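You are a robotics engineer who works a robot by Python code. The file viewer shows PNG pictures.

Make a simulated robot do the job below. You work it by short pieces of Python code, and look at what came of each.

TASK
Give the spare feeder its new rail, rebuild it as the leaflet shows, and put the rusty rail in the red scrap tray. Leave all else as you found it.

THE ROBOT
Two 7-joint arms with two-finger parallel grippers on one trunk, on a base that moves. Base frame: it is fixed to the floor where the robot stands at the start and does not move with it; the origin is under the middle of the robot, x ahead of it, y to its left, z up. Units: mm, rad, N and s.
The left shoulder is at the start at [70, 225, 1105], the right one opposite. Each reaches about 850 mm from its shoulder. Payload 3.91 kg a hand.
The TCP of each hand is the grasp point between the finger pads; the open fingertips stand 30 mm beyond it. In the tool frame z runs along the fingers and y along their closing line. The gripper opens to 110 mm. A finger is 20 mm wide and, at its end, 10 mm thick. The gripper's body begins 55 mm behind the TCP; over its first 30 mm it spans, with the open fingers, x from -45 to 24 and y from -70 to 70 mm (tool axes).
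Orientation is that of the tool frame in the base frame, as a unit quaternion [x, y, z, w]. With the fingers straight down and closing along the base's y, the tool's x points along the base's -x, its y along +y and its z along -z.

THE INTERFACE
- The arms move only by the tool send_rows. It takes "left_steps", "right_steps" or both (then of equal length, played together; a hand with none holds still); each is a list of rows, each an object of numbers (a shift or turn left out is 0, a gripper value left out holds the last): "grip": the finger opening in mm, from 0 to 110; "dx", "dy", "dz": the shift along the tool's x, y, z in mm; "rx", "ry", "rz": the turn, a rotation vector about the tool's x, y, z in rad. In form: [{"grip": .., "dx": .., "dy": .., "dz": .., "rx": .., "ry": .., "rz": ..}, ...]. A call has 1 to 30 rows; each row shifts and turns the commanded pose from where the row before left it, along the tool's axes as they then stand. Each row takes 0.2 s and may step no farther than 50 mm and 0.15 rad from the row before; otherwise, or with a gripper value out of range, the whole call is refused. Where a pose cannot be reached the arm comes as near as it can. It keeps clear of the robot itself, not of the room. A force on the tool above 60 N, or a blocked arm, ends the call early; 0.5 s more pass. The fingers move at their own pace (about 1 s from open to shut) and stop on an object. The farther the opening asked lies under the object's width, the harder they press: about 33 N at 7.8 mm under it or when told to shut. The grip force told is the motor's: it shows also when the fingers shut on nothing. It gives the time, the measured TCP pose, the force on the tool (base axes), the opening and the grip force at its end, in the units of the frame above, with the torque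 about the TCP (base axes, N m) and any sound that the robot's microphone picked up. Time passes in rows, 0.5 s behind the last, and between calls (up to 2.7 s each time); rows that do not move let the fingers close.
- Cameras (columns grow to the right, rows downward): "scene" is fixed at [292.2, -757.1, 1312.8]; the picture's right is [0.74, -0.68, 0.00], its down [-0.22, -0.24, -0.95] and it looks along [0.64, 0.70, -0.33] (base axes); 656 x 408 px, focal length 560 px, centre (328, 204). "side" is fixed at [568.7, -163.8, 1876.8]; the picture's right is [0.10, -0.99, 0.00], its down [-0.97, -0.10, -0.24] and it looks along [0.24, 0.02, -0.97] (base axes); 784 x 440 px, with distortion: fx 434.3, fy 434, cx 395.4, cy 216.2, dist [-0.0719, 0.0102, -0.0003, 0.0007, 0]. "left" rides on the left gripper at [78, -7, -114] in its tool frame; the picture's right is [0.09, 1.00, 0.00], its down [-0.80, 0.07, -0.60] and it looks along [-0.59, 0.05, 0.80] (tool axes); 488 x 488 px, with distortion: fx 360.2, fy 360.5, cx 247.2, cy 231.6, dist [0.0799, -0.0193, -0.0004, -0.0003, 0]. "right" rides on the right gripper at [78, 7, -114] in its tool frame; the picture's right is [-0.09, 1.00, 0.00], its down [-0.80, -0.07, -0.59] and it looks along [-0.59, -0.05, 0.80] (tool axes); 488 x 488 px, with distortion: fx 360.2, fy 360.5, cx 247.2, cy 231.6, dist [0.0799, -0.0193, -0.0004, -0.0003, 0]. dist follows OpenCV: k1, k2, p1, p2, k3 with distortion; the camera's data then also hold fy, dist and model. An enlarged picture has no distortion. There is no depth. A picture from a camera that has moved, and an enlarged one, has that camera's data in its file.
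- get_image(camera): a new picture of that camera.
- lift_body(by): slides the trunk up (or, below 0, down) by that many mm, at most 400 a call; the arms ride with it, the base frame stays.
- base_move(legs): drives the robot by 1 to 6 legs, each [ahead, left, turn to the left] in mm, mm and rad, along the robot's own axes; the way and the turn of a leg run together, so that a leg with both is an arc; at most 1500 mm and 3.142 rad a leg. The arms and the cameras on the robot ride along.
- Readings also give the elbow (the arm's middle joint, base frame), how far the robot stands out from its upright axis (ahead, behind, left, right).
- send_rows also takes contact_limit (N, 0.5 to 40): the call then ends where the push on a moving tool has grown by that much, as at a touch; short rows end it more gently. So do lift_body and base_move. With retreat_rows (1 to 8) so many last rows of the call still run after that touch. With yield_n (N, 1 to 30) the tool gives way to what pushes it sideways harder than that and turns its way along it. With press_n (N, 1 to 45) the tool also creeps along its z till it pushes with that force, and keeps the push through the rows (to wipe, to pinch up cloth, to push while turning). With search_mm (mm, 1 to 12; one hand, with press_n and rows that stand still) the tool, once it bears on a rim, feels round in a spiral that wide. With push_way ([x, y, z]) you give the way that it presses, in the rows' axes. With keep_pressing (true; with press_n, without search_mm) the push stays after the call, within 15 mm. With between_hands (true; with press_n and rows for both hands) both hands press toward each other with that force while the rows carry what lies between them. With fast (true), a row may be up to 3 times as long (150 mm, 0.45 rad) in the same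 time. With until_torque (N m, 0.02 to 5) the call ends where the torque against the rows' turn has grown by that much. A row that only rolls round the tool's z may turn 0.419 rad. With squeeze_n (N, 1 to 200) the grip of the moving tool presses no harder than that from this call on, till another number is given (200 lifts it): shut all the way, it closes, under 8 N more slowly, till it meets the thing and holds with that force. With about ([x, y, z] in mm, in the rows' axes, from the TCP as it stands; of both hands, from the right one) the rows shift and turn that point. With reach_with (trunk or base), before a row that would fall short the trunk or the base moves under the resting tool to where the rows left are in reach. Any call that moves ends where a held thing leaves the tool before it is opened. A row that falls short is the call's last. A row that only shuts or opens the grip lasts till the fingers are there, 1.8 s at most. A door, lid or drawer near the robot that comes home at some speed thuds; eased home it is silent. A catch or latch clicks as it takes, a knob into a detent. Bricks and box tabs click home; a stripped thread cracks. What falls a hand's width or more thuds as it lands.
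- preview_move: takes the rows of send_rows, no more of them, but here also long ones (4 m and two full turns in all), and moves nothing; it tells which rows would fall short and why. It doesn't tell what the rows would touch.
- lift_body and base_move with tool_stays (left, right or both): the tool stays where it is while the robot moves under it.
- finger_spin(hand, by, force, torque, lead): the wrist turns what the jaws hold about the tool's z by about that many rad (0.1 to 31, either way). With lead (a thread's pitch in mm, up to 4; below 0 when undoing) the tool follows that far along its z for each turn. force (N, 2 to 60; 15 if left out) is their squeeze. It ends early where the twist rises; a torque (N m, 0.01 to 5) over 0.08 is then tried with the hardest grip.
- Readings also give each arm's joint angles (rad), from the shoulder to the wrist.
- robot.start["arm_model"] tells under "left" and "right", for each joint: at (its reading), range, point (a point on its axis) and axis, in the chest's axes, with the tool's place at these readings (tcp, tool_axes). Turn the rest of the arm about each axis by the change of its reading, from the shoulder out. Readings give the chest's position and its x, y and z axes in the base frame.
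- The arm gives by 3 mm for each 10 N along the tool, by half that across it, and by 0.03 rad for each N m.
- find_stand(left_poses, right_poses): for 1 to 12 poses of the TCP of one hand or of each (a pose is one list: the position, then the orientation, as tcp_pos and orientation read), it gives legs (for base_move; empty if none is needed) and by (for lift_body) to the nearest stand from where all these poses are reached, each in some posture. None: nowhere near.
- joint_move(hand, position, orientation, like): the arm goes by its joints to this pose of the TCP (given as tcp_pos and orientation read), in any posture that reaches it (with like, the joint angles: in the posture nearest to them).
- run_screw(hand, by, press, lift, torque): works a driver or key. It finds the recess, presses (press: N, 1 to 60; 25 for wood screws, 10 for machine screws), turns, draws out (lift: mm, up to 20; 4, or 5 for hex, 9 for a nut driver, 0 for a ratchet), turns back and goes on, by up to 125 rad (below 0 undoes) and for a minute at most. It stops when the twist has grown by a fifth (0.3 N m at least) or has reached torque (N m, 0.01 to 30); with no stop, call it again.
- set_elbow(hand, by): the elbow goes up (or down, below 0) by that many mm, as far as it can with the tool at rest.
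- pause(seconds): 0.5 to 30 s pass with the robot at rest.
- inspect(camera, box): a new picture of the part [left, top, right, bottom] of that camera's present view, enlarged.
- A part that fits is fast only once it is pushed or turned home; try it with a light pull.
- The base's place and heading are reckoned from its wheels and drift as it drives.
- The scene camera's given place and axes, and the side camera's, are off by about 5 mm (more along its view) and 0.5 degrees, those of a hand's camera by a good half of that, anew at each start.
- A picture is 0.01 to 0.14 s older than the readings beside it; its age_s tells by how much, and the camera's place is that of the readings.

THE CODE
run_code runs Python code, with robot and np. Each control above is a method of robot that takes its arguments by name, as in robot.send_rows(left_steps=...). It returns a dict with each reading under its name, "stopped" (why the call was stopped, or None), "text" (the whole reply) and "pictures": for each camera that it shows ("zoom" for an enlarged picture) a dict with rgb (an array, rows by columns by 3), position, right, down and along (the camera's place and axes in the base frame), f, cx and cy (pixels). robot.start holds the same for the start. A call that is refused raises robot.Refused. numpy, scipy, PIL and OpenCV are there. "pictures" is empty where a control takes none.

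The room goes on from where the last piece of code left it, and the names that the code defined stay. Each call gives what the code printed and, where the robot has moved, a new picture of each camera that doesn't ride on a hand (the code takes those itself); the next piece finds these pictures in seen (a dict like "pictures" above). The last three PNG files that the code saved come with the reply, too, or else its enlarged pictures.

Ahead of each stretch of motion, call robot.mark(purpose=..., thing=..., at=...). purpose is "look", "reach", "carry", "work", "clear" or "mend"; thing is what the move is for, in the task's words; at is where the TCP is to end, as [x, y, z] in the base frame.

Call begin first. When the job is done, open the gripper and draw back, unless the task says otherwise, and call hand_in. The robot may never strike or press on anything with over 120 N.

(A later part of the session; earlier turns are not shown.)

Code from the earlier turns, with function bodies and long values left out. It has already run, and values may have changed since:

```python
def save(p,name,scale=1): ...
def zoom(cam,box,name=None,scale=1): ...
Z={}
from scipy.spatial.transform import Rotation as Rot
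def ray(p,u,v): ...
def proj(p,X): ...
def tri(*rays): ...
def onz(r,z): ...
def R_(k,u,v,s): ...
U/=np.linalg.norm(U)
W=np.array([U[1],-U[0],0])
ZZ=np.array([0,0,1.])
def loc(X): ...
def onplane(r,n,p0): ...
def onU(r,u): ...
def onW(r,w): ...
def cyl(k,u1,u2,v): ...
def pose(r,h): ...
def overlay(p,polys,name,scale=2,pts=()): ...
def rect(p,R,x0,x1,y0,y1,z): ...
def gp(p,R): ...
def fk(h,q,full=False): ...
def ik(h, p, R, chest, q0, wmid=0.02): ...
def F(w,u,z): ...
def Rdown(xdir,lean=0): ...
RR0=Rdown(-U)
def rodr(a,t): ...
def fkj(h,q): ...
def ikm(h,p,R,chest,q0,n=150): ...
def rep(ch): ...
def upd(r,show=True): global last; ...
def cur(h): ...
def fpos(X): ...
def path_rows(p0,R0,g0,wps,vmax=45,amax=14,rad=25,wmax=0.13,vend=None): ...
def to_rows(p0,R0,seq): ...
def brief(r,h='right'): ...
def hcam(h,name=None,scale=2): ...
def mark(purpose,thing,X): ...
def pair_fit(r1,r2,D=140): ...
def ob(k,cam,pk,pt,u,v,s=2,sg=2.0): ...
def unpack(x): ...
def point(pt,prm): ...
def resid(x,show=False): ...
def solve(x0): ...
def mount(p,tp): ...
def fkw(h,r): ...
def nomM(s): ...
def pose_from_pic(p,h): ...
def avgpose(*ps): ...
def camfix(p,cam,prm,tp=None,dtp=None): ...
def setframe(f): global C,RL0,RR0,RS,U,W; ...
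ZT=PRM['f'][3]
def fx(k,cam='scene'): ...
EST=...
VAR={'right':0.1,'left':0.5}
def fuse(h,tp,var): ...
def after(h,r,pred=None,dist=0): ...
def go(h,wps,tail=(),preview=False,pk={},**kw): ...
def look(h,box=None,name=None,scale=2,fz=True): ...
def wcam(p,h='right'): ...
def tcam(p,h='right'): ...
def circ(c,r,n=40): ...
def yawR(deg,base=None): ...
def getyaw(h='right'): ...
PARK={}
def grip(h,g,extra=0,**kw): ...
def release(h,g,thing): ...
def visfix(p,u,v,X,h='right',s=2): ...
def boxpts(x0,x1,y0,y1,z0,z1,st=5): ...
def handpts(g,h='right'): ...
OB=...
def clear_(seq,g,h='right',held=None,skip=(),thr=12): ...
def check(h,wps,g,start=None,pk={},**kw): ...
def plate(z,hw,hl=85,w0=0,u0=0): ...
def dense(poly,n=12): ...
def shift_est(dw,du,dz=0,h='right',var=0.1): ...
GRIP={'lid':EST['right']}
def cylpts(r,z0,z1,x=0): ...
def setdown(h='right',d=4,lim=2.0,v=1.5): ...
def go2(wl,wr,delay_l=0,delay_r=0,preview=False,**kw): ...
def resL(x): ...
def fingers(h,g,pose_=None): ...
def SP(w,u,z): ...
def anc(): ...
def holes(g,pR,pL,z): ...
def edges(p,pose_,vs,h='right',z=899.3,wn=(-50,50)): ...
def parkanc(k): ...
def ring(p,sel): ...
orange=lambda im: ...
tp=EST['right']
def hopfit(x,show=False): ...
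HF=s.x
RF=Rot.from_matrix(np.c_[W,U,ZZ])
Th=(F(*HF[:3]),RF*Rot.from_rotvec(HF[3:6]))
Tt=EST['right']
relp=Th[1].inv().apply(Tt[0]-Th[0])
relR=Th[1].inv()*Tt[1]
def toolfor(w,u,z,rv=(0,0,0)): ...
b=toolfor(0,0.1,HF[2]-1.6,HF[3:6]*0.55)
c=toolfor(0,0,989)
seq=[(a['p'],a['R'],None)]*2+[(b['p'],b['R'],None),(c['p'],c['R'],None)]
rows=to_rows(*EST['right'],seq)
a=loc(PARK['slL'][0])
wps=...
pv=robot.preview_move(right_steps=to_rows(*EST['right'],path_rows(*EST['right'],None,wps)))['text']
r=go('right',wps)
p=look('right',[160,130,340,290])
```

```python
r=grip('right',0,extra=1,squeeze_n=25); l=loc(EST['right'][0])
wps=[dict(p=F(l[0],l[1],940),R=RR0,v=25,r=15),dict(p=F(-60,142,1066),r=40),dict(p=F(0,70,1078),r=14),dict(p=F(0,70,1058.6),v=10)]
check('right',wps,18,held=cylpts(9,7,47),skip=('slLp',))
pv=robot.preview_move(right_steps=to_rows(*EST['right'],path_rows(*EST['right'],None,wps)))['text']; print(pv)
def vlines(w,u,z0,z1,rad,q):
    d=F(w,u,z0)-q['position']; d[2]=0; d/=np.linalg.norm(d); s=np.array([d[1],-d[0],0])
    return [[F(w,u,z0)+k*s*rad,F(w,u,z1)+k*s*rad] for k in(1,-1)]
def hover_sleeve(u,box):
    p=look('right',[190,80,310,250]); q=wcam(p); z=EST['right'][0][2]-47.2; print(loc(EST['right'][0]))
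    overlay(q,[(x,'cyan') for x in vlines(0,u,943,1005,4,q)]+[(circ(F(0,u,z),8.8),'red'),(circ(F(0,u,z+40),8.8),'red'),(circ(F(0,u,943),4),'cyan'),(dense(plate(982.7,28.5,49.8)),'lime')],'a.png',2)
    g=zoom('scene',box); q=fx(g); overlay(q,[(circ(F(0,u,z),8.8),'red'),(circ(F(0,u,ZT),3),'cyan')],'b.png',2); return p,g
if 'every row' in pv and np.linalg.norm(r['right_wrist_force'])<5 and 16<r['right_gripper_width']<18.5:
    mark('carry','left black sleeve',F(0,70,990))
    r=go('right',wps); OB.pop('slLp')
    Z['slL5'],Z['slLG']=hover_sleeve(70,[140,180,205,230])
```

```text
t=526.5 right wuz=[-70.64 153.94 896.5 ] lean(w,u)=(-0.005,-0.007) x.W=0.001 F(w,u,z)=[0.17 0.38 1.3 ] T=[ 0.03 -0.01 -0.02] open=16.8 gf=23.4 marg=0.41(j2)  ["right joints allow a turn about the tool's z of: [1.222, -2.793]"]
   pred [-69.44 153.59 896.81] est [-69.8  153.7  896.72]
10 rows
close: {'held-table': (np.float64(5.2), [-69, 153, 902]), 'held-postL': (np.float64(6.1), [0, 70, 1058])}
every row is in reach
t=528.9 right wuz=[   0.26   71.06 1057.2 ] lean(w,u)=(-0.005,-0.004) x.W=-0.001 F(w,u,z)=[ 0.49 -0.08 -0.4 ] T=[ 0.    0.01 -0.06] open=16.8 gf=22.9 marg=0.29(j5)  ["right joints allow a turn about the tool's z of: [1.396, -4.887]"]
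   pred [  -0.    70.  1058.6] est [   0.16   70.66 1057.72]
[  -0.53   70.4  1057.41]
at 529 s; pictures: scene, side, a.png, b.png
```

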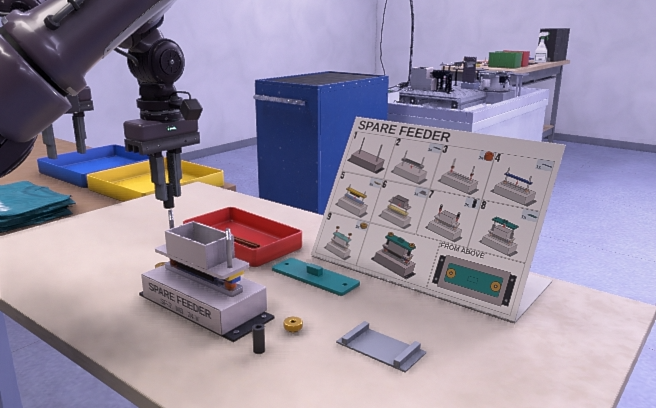

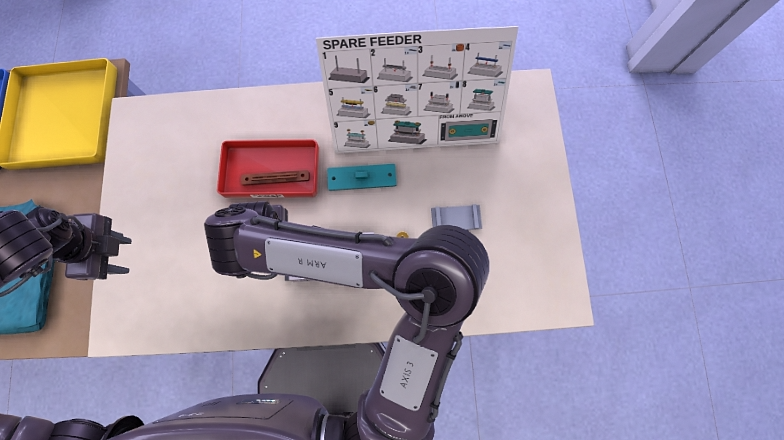

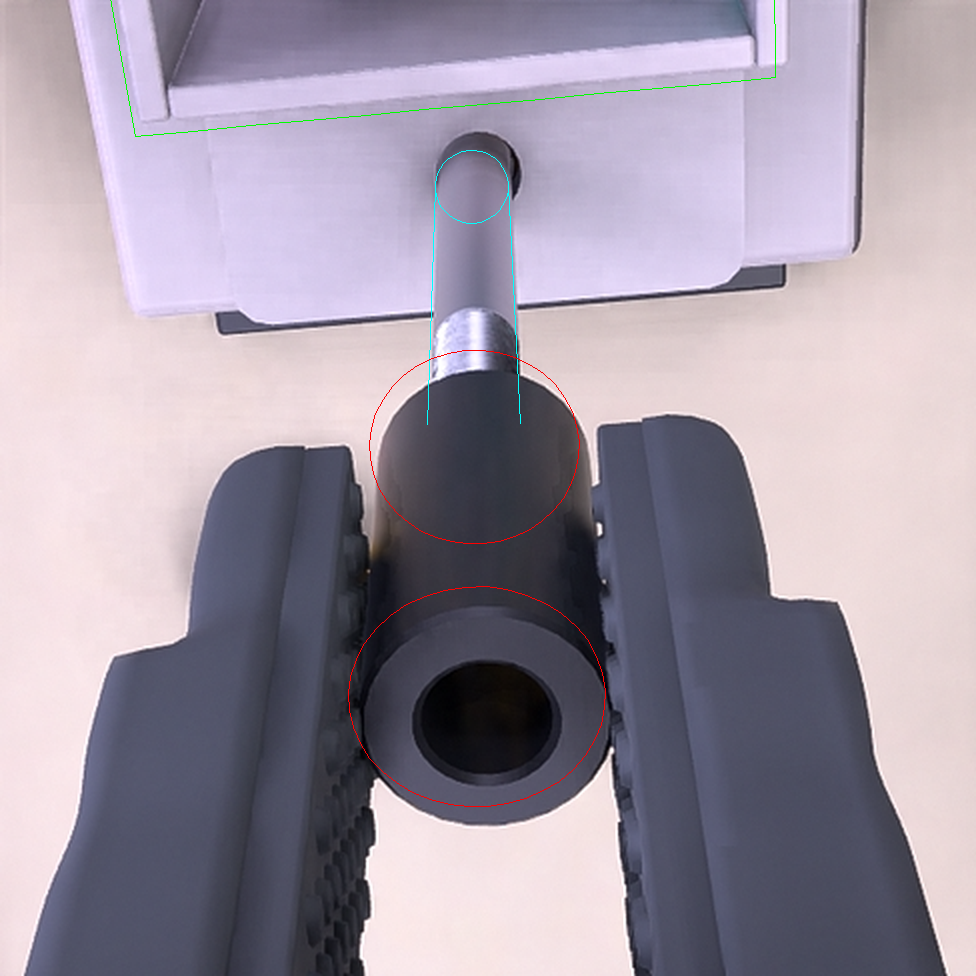

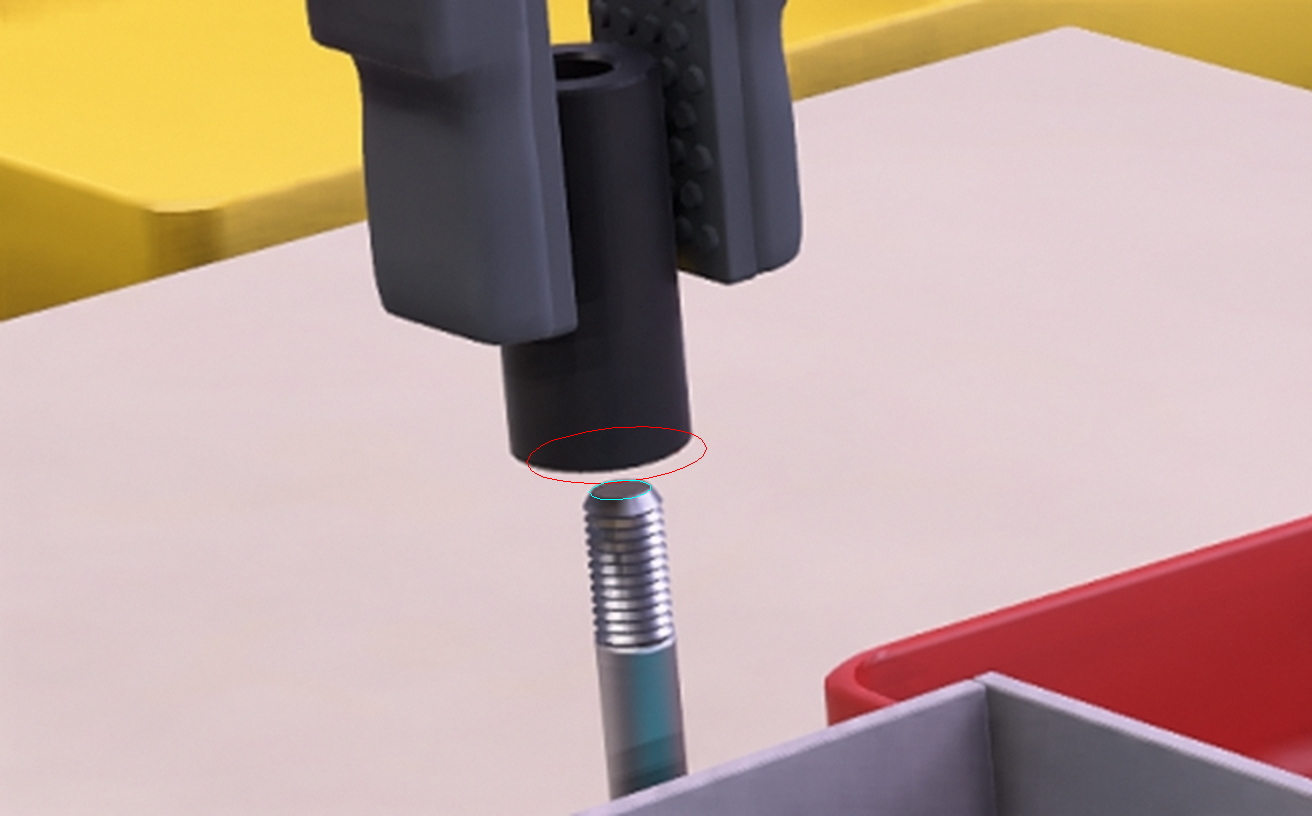

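```python
import inspect as _i
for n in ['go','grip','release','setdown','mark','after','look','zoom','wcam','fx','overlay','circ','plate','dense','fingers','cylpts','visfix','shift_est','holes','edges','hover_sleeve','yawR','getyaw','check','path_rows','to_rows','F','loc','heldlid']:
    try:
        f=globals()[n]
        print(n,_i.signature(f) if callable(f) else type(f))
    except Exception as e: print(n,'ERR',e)
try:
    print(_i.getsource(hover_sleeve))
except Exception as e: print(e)
print(loc(EST['right'][0]))
print({k:(np.round(loc(v),1) if hasattr(v,'__len__') and len(v)==3 else v) for k,v in PARK.items()})
print(GRIP)
print(OB.keys())
for k,v in OB.items(): print(k,v)
```

```text
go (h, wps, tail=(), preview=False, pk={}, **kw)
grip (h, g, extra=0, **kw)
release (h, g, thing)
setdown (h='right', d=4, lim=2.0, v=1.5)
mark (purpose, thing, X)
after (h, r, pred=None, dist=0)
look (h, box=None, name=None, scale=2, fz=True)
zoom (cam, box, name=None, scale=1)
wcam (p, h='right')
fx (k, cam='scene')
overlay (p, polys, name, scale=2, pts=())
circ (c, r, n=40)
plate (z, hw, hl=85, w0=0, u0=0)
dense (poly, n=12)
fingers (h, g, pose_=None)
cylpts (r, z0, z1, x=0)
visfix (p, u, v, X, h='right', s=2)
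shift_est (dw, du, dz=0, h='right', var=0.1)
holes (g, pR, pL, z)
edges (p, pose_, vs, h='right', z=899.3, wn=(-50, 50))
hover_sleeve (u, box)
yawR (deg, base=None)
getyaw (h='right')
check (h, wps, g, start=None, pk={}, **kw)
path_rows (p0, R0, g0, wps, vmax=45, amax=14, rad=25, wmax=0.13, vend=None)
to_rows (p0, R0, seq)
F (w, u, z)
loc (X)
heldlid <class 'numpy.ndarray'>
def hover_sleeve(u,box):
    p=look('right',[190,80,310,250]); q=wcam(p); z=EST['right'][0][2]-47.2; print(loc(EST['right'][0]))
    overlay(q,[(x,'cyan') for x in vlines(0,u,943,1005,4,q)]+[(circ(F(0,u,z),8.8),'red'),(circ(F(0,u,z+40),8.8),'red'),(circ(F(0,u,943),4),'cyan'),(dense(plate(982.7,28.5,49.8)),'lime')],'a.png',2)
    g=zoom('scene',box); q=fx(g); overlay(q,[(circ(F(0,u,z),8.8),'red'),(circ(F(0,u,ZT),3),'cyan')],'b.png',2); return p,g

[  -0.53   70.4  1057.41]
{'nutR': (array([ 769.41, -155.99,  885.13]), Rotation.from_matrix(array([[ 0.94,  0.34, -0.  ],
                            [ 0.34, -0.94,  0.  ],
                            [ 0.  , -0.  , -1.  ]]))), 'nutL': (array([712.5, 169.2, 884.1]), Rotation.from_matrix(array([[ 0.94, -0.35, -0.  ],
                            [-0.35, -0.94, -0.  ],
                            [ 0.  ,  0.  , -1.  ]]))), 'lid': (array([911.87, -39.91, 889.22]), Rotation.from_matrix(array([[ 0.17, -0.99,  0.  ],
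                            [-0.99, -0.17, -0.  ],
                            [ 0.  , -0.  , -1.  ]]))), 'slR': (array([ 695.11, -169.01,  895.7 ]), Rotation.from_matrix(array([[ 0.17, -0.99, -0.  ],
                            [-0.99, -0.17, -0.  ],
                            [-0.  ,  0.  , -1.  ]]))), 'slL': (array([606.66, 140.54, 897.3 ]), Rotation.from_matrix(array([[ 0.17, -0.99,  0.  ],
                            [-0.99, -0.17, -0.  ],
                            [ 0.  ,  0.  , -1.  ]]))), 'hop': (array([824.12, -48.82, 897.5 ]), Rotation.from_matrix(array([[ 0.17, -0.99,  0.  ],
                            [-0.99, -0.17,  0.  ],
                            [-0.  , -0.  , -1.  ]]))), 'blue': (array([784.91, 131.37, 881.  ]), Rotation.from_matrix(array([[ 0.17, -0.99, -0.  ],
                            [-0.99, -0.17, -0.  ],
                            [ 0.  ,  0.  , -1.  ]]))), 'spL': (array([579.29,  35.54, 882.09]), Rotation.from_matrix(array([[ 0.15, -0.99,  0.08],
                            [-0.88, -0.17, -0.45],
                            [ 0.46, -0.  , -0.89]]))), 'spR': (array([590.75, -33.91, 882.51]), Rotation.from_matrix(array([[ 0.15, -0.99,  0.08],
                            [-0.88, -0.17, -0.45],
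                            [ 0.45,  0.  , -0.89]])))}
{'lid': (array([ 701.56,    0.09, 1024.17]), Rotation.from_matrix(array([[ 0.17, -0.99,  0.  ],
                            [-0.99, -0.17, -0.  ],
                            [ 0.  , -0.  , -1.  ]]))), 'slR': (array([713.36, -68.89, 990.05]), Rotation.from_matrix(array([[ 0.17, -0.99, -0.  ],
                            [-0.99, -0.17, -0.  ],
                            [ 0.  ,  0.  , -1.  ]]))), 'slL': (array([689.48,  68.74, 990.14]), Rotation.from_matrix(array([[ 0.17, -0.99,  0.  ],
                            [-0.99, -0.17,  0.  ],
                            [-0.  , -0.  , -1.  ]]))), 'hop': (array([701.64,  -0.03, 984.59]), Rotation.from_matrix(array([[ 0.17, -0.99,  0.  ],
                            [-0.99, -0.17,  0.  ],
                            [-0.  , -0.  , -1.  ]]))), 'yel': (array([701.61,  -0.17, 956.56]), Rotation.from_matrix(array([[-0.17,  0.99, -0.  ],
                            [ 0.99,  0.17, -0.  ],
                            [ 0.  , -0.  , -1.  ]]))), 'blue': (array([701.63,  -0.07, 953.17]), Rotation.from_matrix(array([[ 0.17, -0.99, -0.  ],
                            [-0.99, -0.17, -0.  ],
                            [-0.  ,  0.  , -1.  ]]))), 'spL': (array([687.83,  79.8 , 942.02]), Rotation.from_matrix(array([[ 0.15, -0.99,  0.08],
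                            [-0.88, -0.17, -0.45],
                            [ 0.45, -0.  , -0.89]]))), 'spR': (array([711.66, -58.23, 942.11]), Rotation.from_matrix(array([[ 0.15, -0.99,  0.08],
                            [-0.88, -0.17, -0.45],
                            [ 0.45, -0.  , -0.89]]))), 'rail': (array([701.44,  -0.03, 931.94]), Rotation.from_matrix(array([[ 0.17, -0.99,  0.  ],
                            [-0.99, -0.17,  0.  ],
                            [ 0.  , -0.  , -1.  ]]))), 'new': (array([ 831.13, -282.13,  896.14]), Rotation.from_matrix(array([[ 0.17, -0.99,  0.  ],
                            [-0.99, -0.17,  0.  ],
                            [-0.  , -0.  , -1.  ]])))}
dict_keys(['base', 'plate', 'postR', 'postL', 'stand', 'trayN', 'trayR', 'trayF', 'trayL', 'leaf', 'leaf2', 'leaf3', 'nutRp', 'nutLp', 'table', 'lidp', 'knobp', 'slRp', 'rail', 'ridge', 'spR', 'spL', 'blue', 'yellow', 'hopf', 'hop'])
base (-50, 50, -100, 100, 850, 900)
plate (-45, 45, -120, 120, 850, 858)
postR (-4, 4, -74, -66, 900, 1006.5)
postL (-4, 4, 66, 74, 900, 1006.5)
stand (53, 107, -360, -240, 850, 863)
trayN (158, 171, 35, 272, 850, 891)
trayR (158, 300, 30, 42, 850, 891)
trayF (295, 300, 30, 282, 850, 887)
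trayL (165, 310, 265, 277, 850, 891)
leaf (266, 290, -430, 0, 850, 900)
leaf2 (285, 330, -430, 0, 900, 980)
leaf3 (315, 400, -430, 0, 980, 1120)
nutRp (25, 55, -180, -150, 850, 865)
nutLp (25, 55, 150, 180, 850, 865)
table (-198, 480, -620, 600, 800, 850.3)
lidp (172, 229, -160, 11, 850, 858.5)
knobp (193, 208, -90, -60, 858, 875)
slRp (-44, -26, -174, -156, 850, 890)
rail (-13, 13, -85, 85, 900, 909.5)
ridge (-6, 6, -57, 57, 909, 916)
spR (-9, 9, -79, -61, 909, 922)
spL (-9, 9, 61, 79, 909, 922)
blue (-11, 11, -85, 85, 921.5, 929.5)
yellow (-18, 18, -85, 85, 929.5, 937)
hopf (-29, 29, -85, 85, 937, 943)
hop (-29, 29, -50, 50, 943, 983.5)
at 529 s; pictures: none, as the robot has not moved
```

```python
mark('carry','left black sleeve',F(0,68.4,990))
r=go('right',[dict(p=F(0.0,68.4,1056.0),R=RR0)])
p,g=hover_sleeve(70,[140,180,205,230])
```

```text
t=529.5 right wuz=[   0.69   68.24 1056.9 ] lean(w,u)=(0.003,0.003) x.W=0.004 F(w,u,z)=[ 0.35  0.24 -0.2 ] T=[ 0.03  0.   -0.02] open=16.8 gf=23.0 marg=0.30(j5)  ["right joints allow a turn about the tool's z of: [1.396, -4.887]"]
   pred [   0.    68.4 1056. ] est [   0.21   68.35 1056.27]
[   0.35   67.93 1056.29]
at 529 s; pictures: scene, side, a.png, b.png
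```

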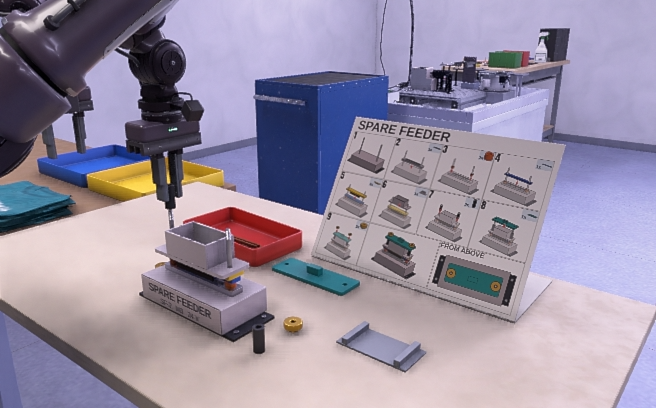

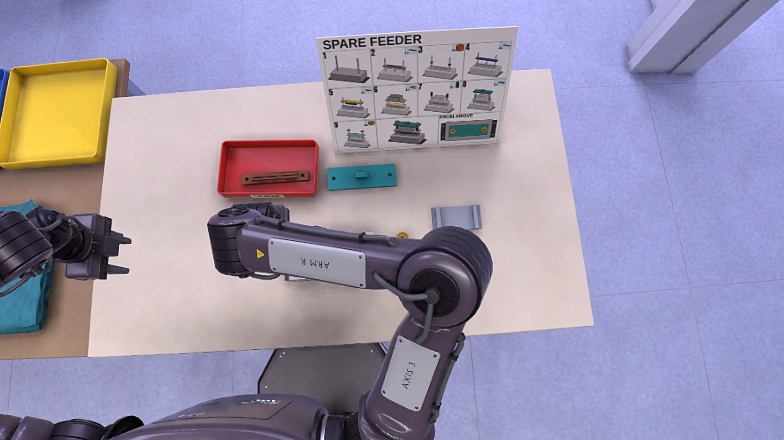

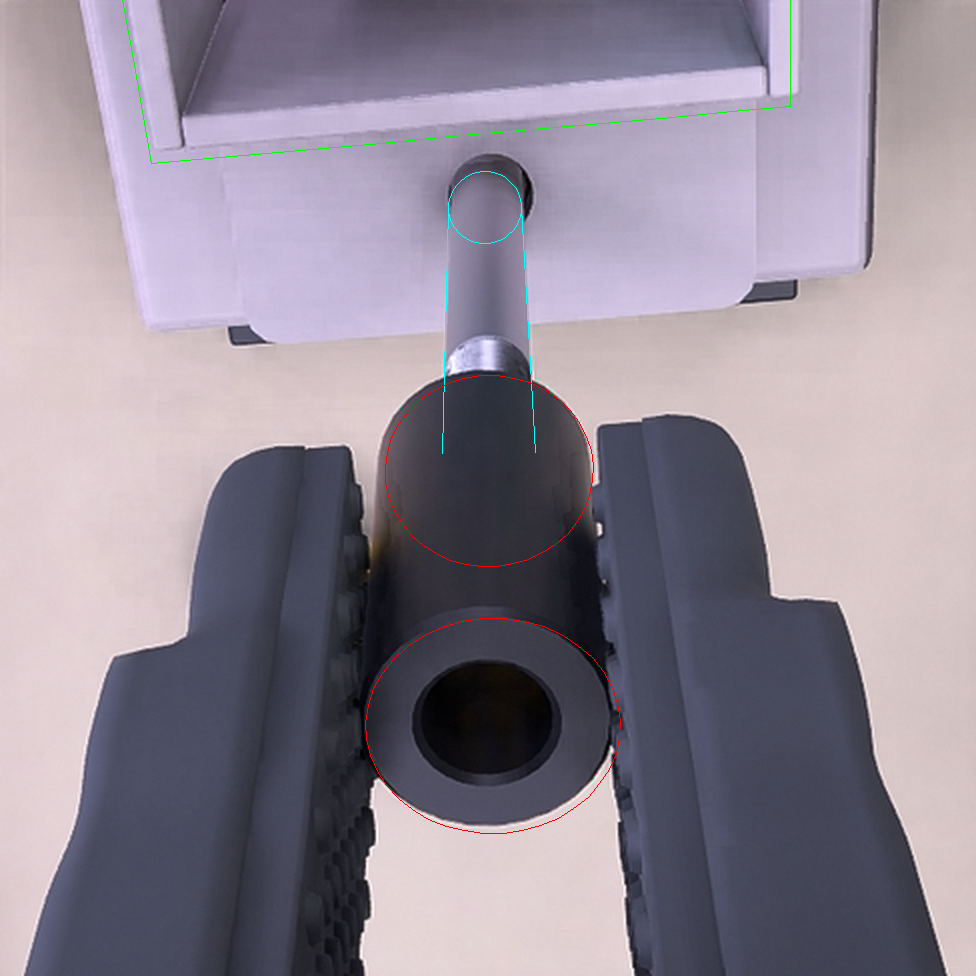

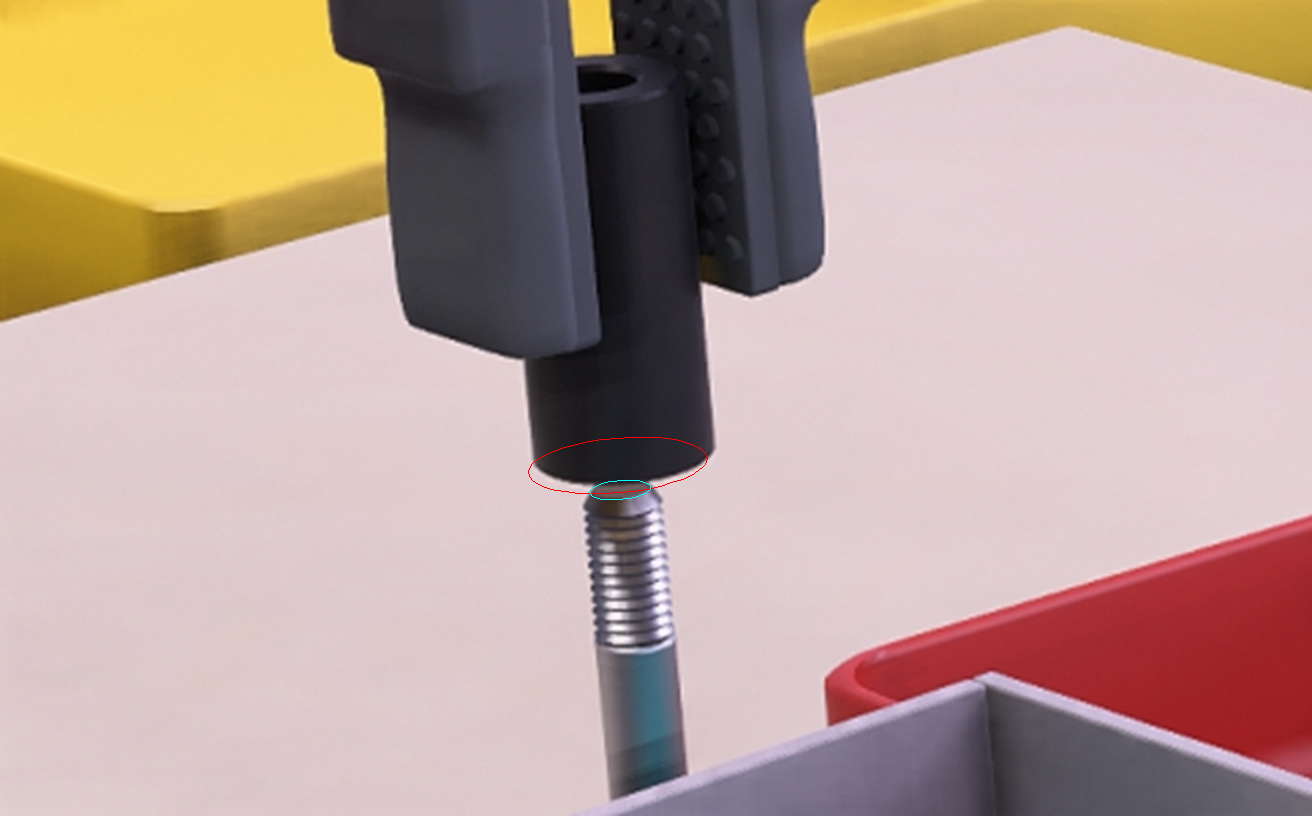

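```python
p0=loc(EST['right'][0])
r=go('right',[dict(p=F(p0[0]+0.1,p0[1],1030),R=RR0,v=4),dict(p=F(p0[0]+0.1,p0[1],989),R=RR0,v=5)],contact_limit=5)
g=zoom('scene',[140,180,240,260],'a.png',1)
```

```text
t=533.5 right wuz=[  0.72  68.44 991.2 ] lean(w,u)=(0.002,0.004) x.W=0.004 F(w,u,z)=[0.29 1.68 1.6 ] T=[ 0.01 -0.    0.  ] open=16.8 gf=22.5 marg=0.38(j5)  ["right joints allow a turn about the tool's z of: [1.396, -4.887]"]
   pred [  0.45  67.93 989.  ] est [  0.53  68.08 989.67]
at 533 s; pictures: scene, side, a.png
```

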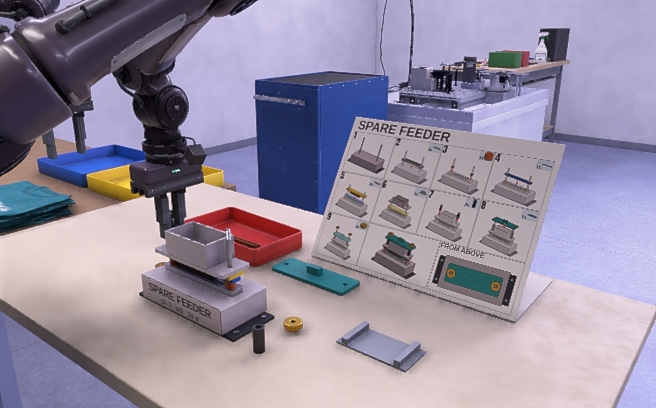

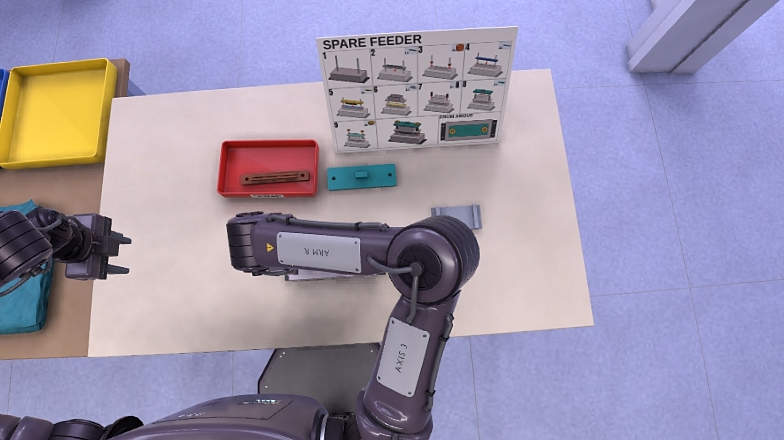

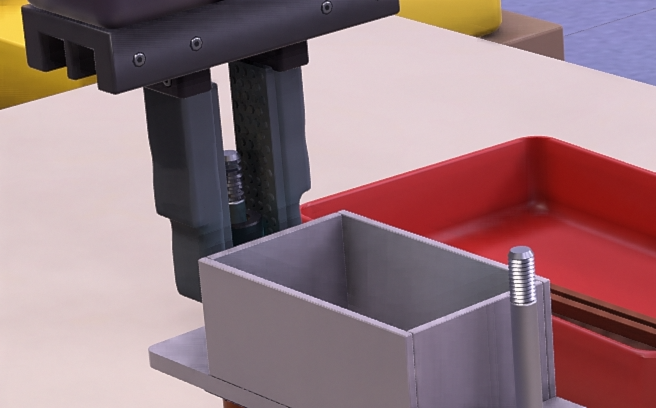

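```python
p=look('right',[170,90,330,260]); q=wcam(p); print(loc(EST['right'][0]))
overlay(q,[(circ(F(0,70,943),8.8),'red'),(circ(F(0,70,983),8.8),'red'),(circ(F(0,70,ZT),3),'cyan'),(dense(plate(982.7,28.5,49.8)),'lime')],'a.png',2)
OB['slL']=(-9,9,61,79,943,983.5)
print(loc(PARK['slR'][0]))
wps=[dict(p=F(0.3,68.3,1046),R=RR0,g=32,r=12),dict(p=F(-5,20,1052),R=RR0,r=30),dict(p=F(-28,-120,1050),R=RR0,r=35),dict(p=F(-36,-165.5,985),R=RR0,r=20),dict(p=F(-36,-165.5,927),R=RR0)]
print(check('right',wps,32))
print(robot.preview_move(right_steps=to_rows(*EST['right'],path_rows(*EST['right'],None,wps)))['text'])
print(len(path_rows(*EST['right'],None,wps)))
for s in path_rows(*EST['right'],None,wps): print(np.round(loc(s[0]),1),s[2:])
```

```text
[  0.64  68.01 989.67]
[ -34.83 -165.43  895.7 ]
11 rows
close: {'fin-postL': (np.float64(11.1), [0, 56, 1037]), 'fin-hop': (np.float64(8.0), [0, 68, 995]), 'fin-slL': (np.float64(6.4), [0, 68, 995]), 'fin-slRp': (np.float64(9.2), [-36, -165, 927])}
None
every row is in reach
11
[   0.6   68.1 1001.3] (32,)
[   0.4   68.2 1026.9] (32,)
[  -2.3   44.3 1049. ] (32,)
[  -8.3   -0.1 1051.7] (32,)
[ -15.6  -44.4 1051.1] (32,)
[ -22.9  -88.8 1050.4] (32,)
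[ -29.6 -129.1 1034. ] (32,)
[ -34.3 -156.   998.4] (32,)
[ -36.  -165.5  961.9] (32,)
[ -36.  -165.5  937.5] (32,)
[ -36.  -165.5  927. ] (32,)
at 533 s; pictures: scene, side, a.png
```

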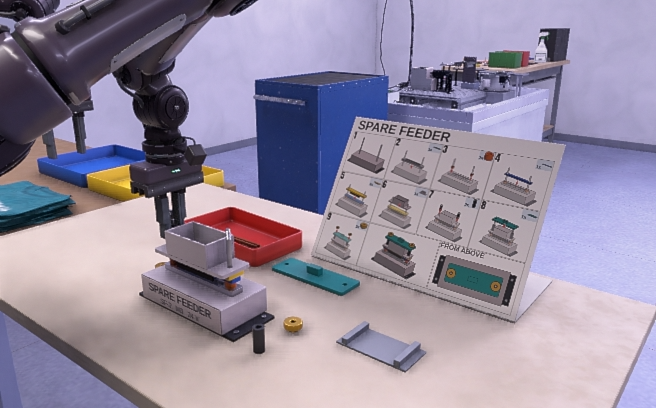

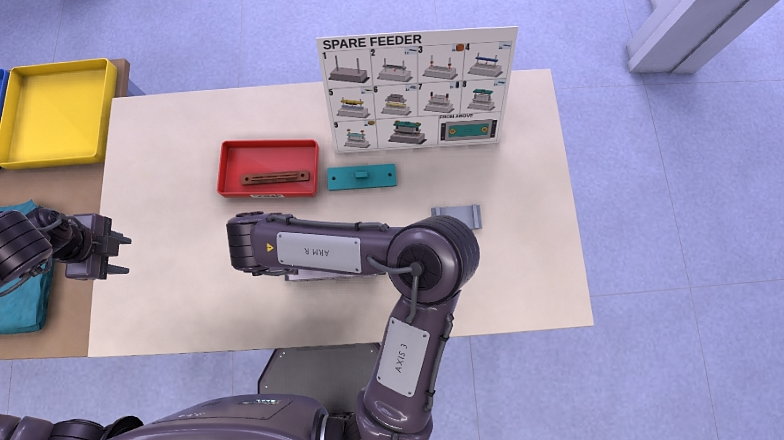

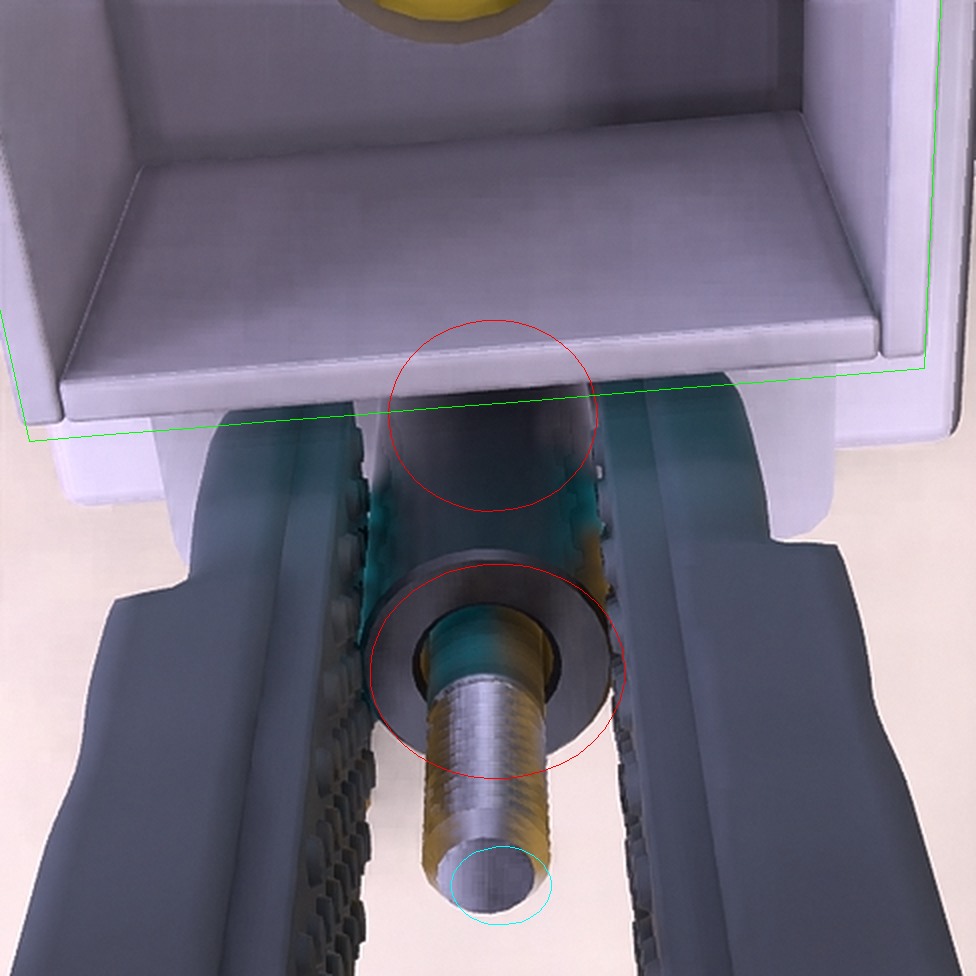

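```python
release('right',32,'left black sleeve')
mark('reach','right black sleeve',F(-36,-165.5,897))
wps=[dict(p=F(0.3,68.3,1046),R=RR0,g=32,r=12),dict(p=F(-5,20,1052),R=RR0,r=30),dict(p=F(-28,-120,1050),R=RR0,r=35),dict(p=F(-36,-165.5,985),R=RR0,r=20),dict(p=F(-36,-165.5,925),R=RR0)]
r=go('right',wps)
p=look('right',[190,80,310,250]); q=wcam(p); print(loc(EST['right'][0]))
overlay(q,[(circ(F(-36,-165.5,850),8.8),'red'),(circ(F(-36,-165.5,890),8.8),'red')],'a.png',2)
g=zoom('scene',[225,290,295,360]); q=fx(g)
overlay(q,[(circ(F(-36,-165.5,850),8.8),'red'),(circ(F(-36,-165.5,890),8.8),'red')],'b.png',2)
```

```text
t=534.3 right wuz=[  1.19  68.77 989.5 ] lean(w,u)=(0.000,0.000) x.W=-0.004 F(w,u,z)=[ 1.02  0.03 -0.6 ] T=[-0.   -0.01  0.01] open=31.8 gf=0.1 marg=0.38(j5)  ["right joints allow a turn about the tool's z of: [1.396, -4.887]"]
   pred [  0.64  68.01 989.67] est [  0.75  68.17 989.64]
t=537.8 right wuz=[ -36.42 -165.75  925.2 ] lean(w,u)=(0.003,0.003) x.W=-0.003 F(w,u,z)=[-0.13 -0.18  0.4 ] T=[-0.03  0.01  0.  ] open=31.8 gf=0.1 marg=0.22(j5)  ["right joints allow a turn about the tool's z of: [2.094, -3.84]"]
   pred [ -36.  -165.5  925. ] est [ -36.29 -165.68  925.14]
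[ -36.55 -166.2   925.17]
at 538 s; pictures: scene, side, a.png, b.png
```

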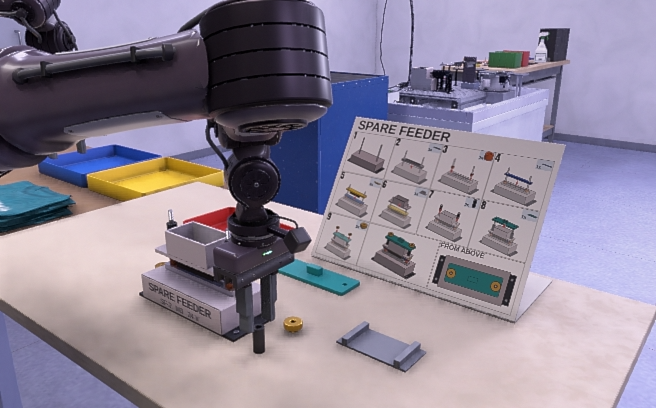

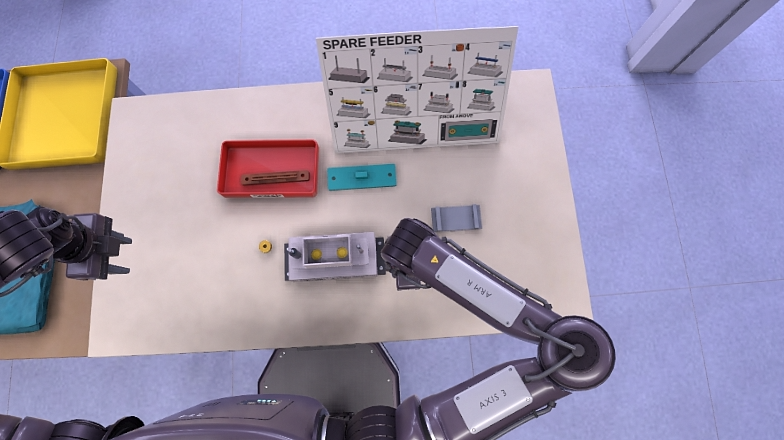

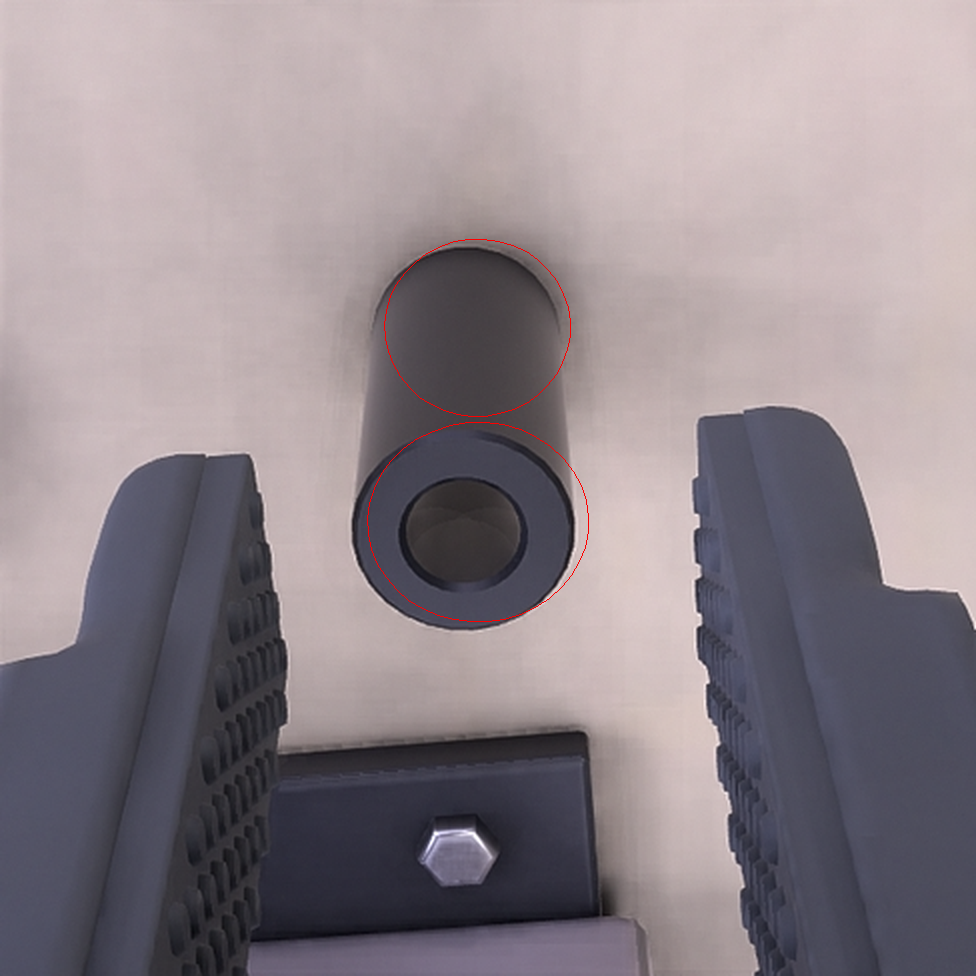

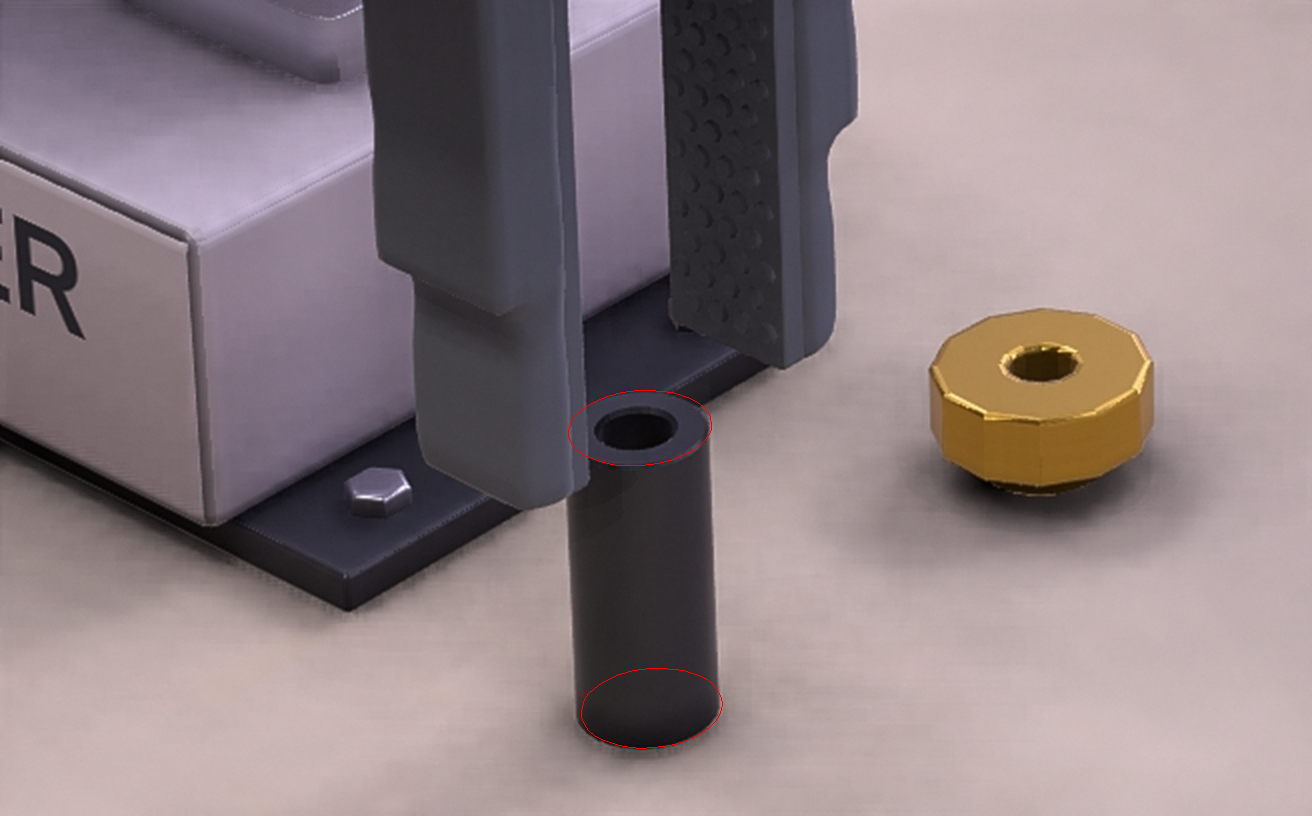

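```python
X=onz(ray(wcam(p),463.5/2,530/2),890); s=loc(X); print(s)
r=go('right',[dict(p=F(s[0],s[1],897),R=RR0,v=14)])
r=grip('right',0,squeeze_n=25)
p=look('right',[190,80,310,250]); q=wcam(p); e=loc(EST['right'][0]); print(e)
overlay(q,[(circ(F(e[0],e[1],850),8.8),'red'),(circ(F(e[0],e[1],890),8.8),'red')],'a.png',2)
wps=[dict(p=F(e[0],e[1],960),R=RR0,r=30),dict(p=F(-25,-140,1060),R=RR0,r=30),dict(p=F(0,-70,1060),R=RR0,r=3),dict(p=F(0,-70,1057),R=RR0)]
print(robot.preview_move(right_steps=to_rows(*EST['right'],path_rows(*EST['right'],None,wps)))['text'])
for s_ in path_rows(*EST['right'],None,wps): print(np.round(loc(s_[0]),1),s_[2:])
```

```text
[ -34.81 -165.2   890.  ]
t=538.9 right wuz=[ -34.51 -165.27  896.  ] lean(w,u)=(-0.006,-0.002) x.W=0.001 F(w,u,z)=[ 0.05  0.3  -0.6 ] T=[0.01 0.02 0.02] open=31.8 gf=0.1 marg=0.26(j5)  ["right joints allow a turn about the tool's z of: [2.094, -3.84]"]
   pred [ -34.81 -165.2   897.  ] est [ -34.71 -165.22  896.67]
t=540.1 right wuz=[ -34.93 -165.4   896.3 ] lean(w,u)=(-0.001,0.004) x.W=0.004 F(w,u,z)=[ 0.26  0.36 -0.3 ] T=[0.03 0.04 0.  ] open=17.2 gf=22.2 marg=0.26(j5)  ["right joints allow a turn about the tool's z of: [2.094, -3.84]"]
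   pred [ -34.71 -165.22  896.67] est [ -34.77 -165.27  896.57]
[ -34.7  -165.53  896.84]
every row is in reach
[ -34.7 -165.5  908.2] (None,)
[ -34.7 -165.5  933.2] (None,)
[ -33.3 -161.9  971.4] (None,)
[ -29.4 -151.7 1014.3] (None,)
[ -22.9 -134.1 1053.3] (None,)
[ -10.8 -100.2 1060. ] (None,)
[  -2.8  -77.8 1060. ] (None,)
[   0.  -70. 1057.] (None,)
at 540 s; pictures: scene, side, a.png
```

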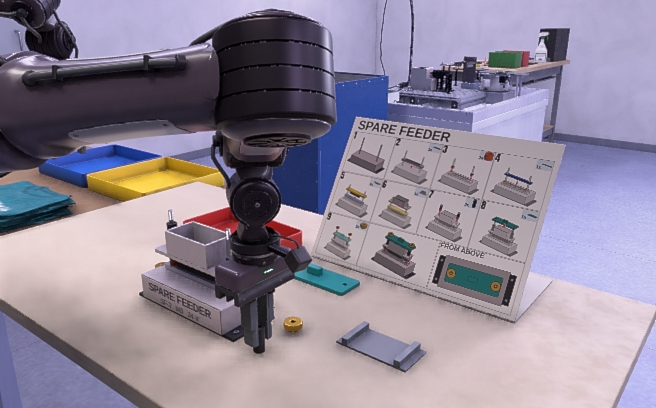

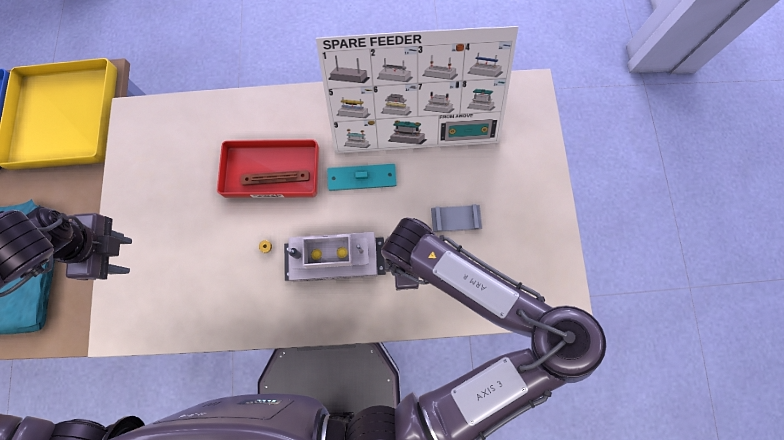

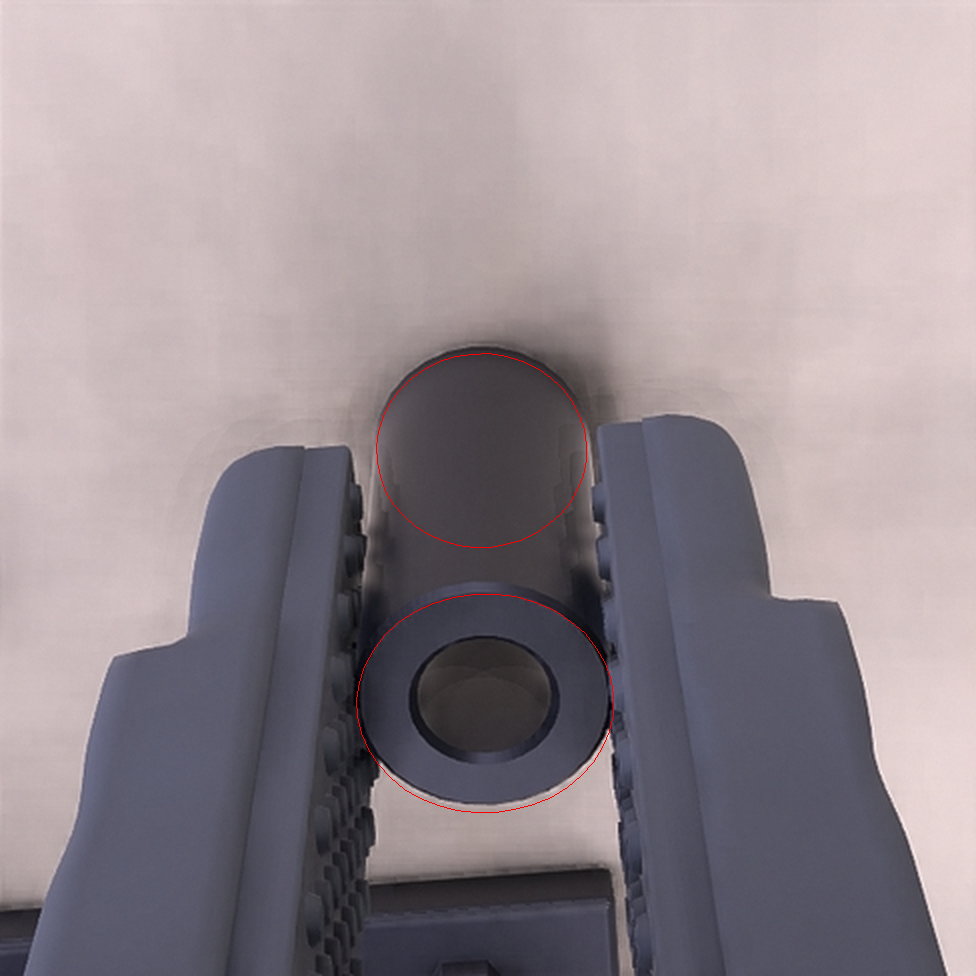

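```python
OB.pop('slRp',None)
mark('carry','right black sleeve',F(0,-70,990))
wps=[dict(p=F(e[0],e[1],960),R=RR0,r=30),dict(p=F(-25,-140,1061),R=RR0,r=30),dict(p=F(0.2,-69.6,1061),R=RR0,r=3),dict(p=F(0.2,-69.6,1057),R=RR0)]
r=go('right',wps)
p,g=hover_sleeve(-70,[195,195,265,245])
```

```text
t=542.8 right wuz=[  -0.39  -68.14 1056.6 ] lean(w,u)=(-0.002,-0.007) x.W=0.004 F(w,u,z)=[0.53 0.11 0.1 ] T=[-0.02 -0.03 -0.02] open=17.2 gf=21.7 marg=0.16(j5)  ["right joints allow a turn about the tool's z of: [1.745, -4.363]"]
   pred [   0.2  -69.6 1057. ] est [  -0.16  -68.71 1056.76]
[  -0.28  -68.61 1056.44]
at 543 s; pictures: scene, side, a.png, b.png
```

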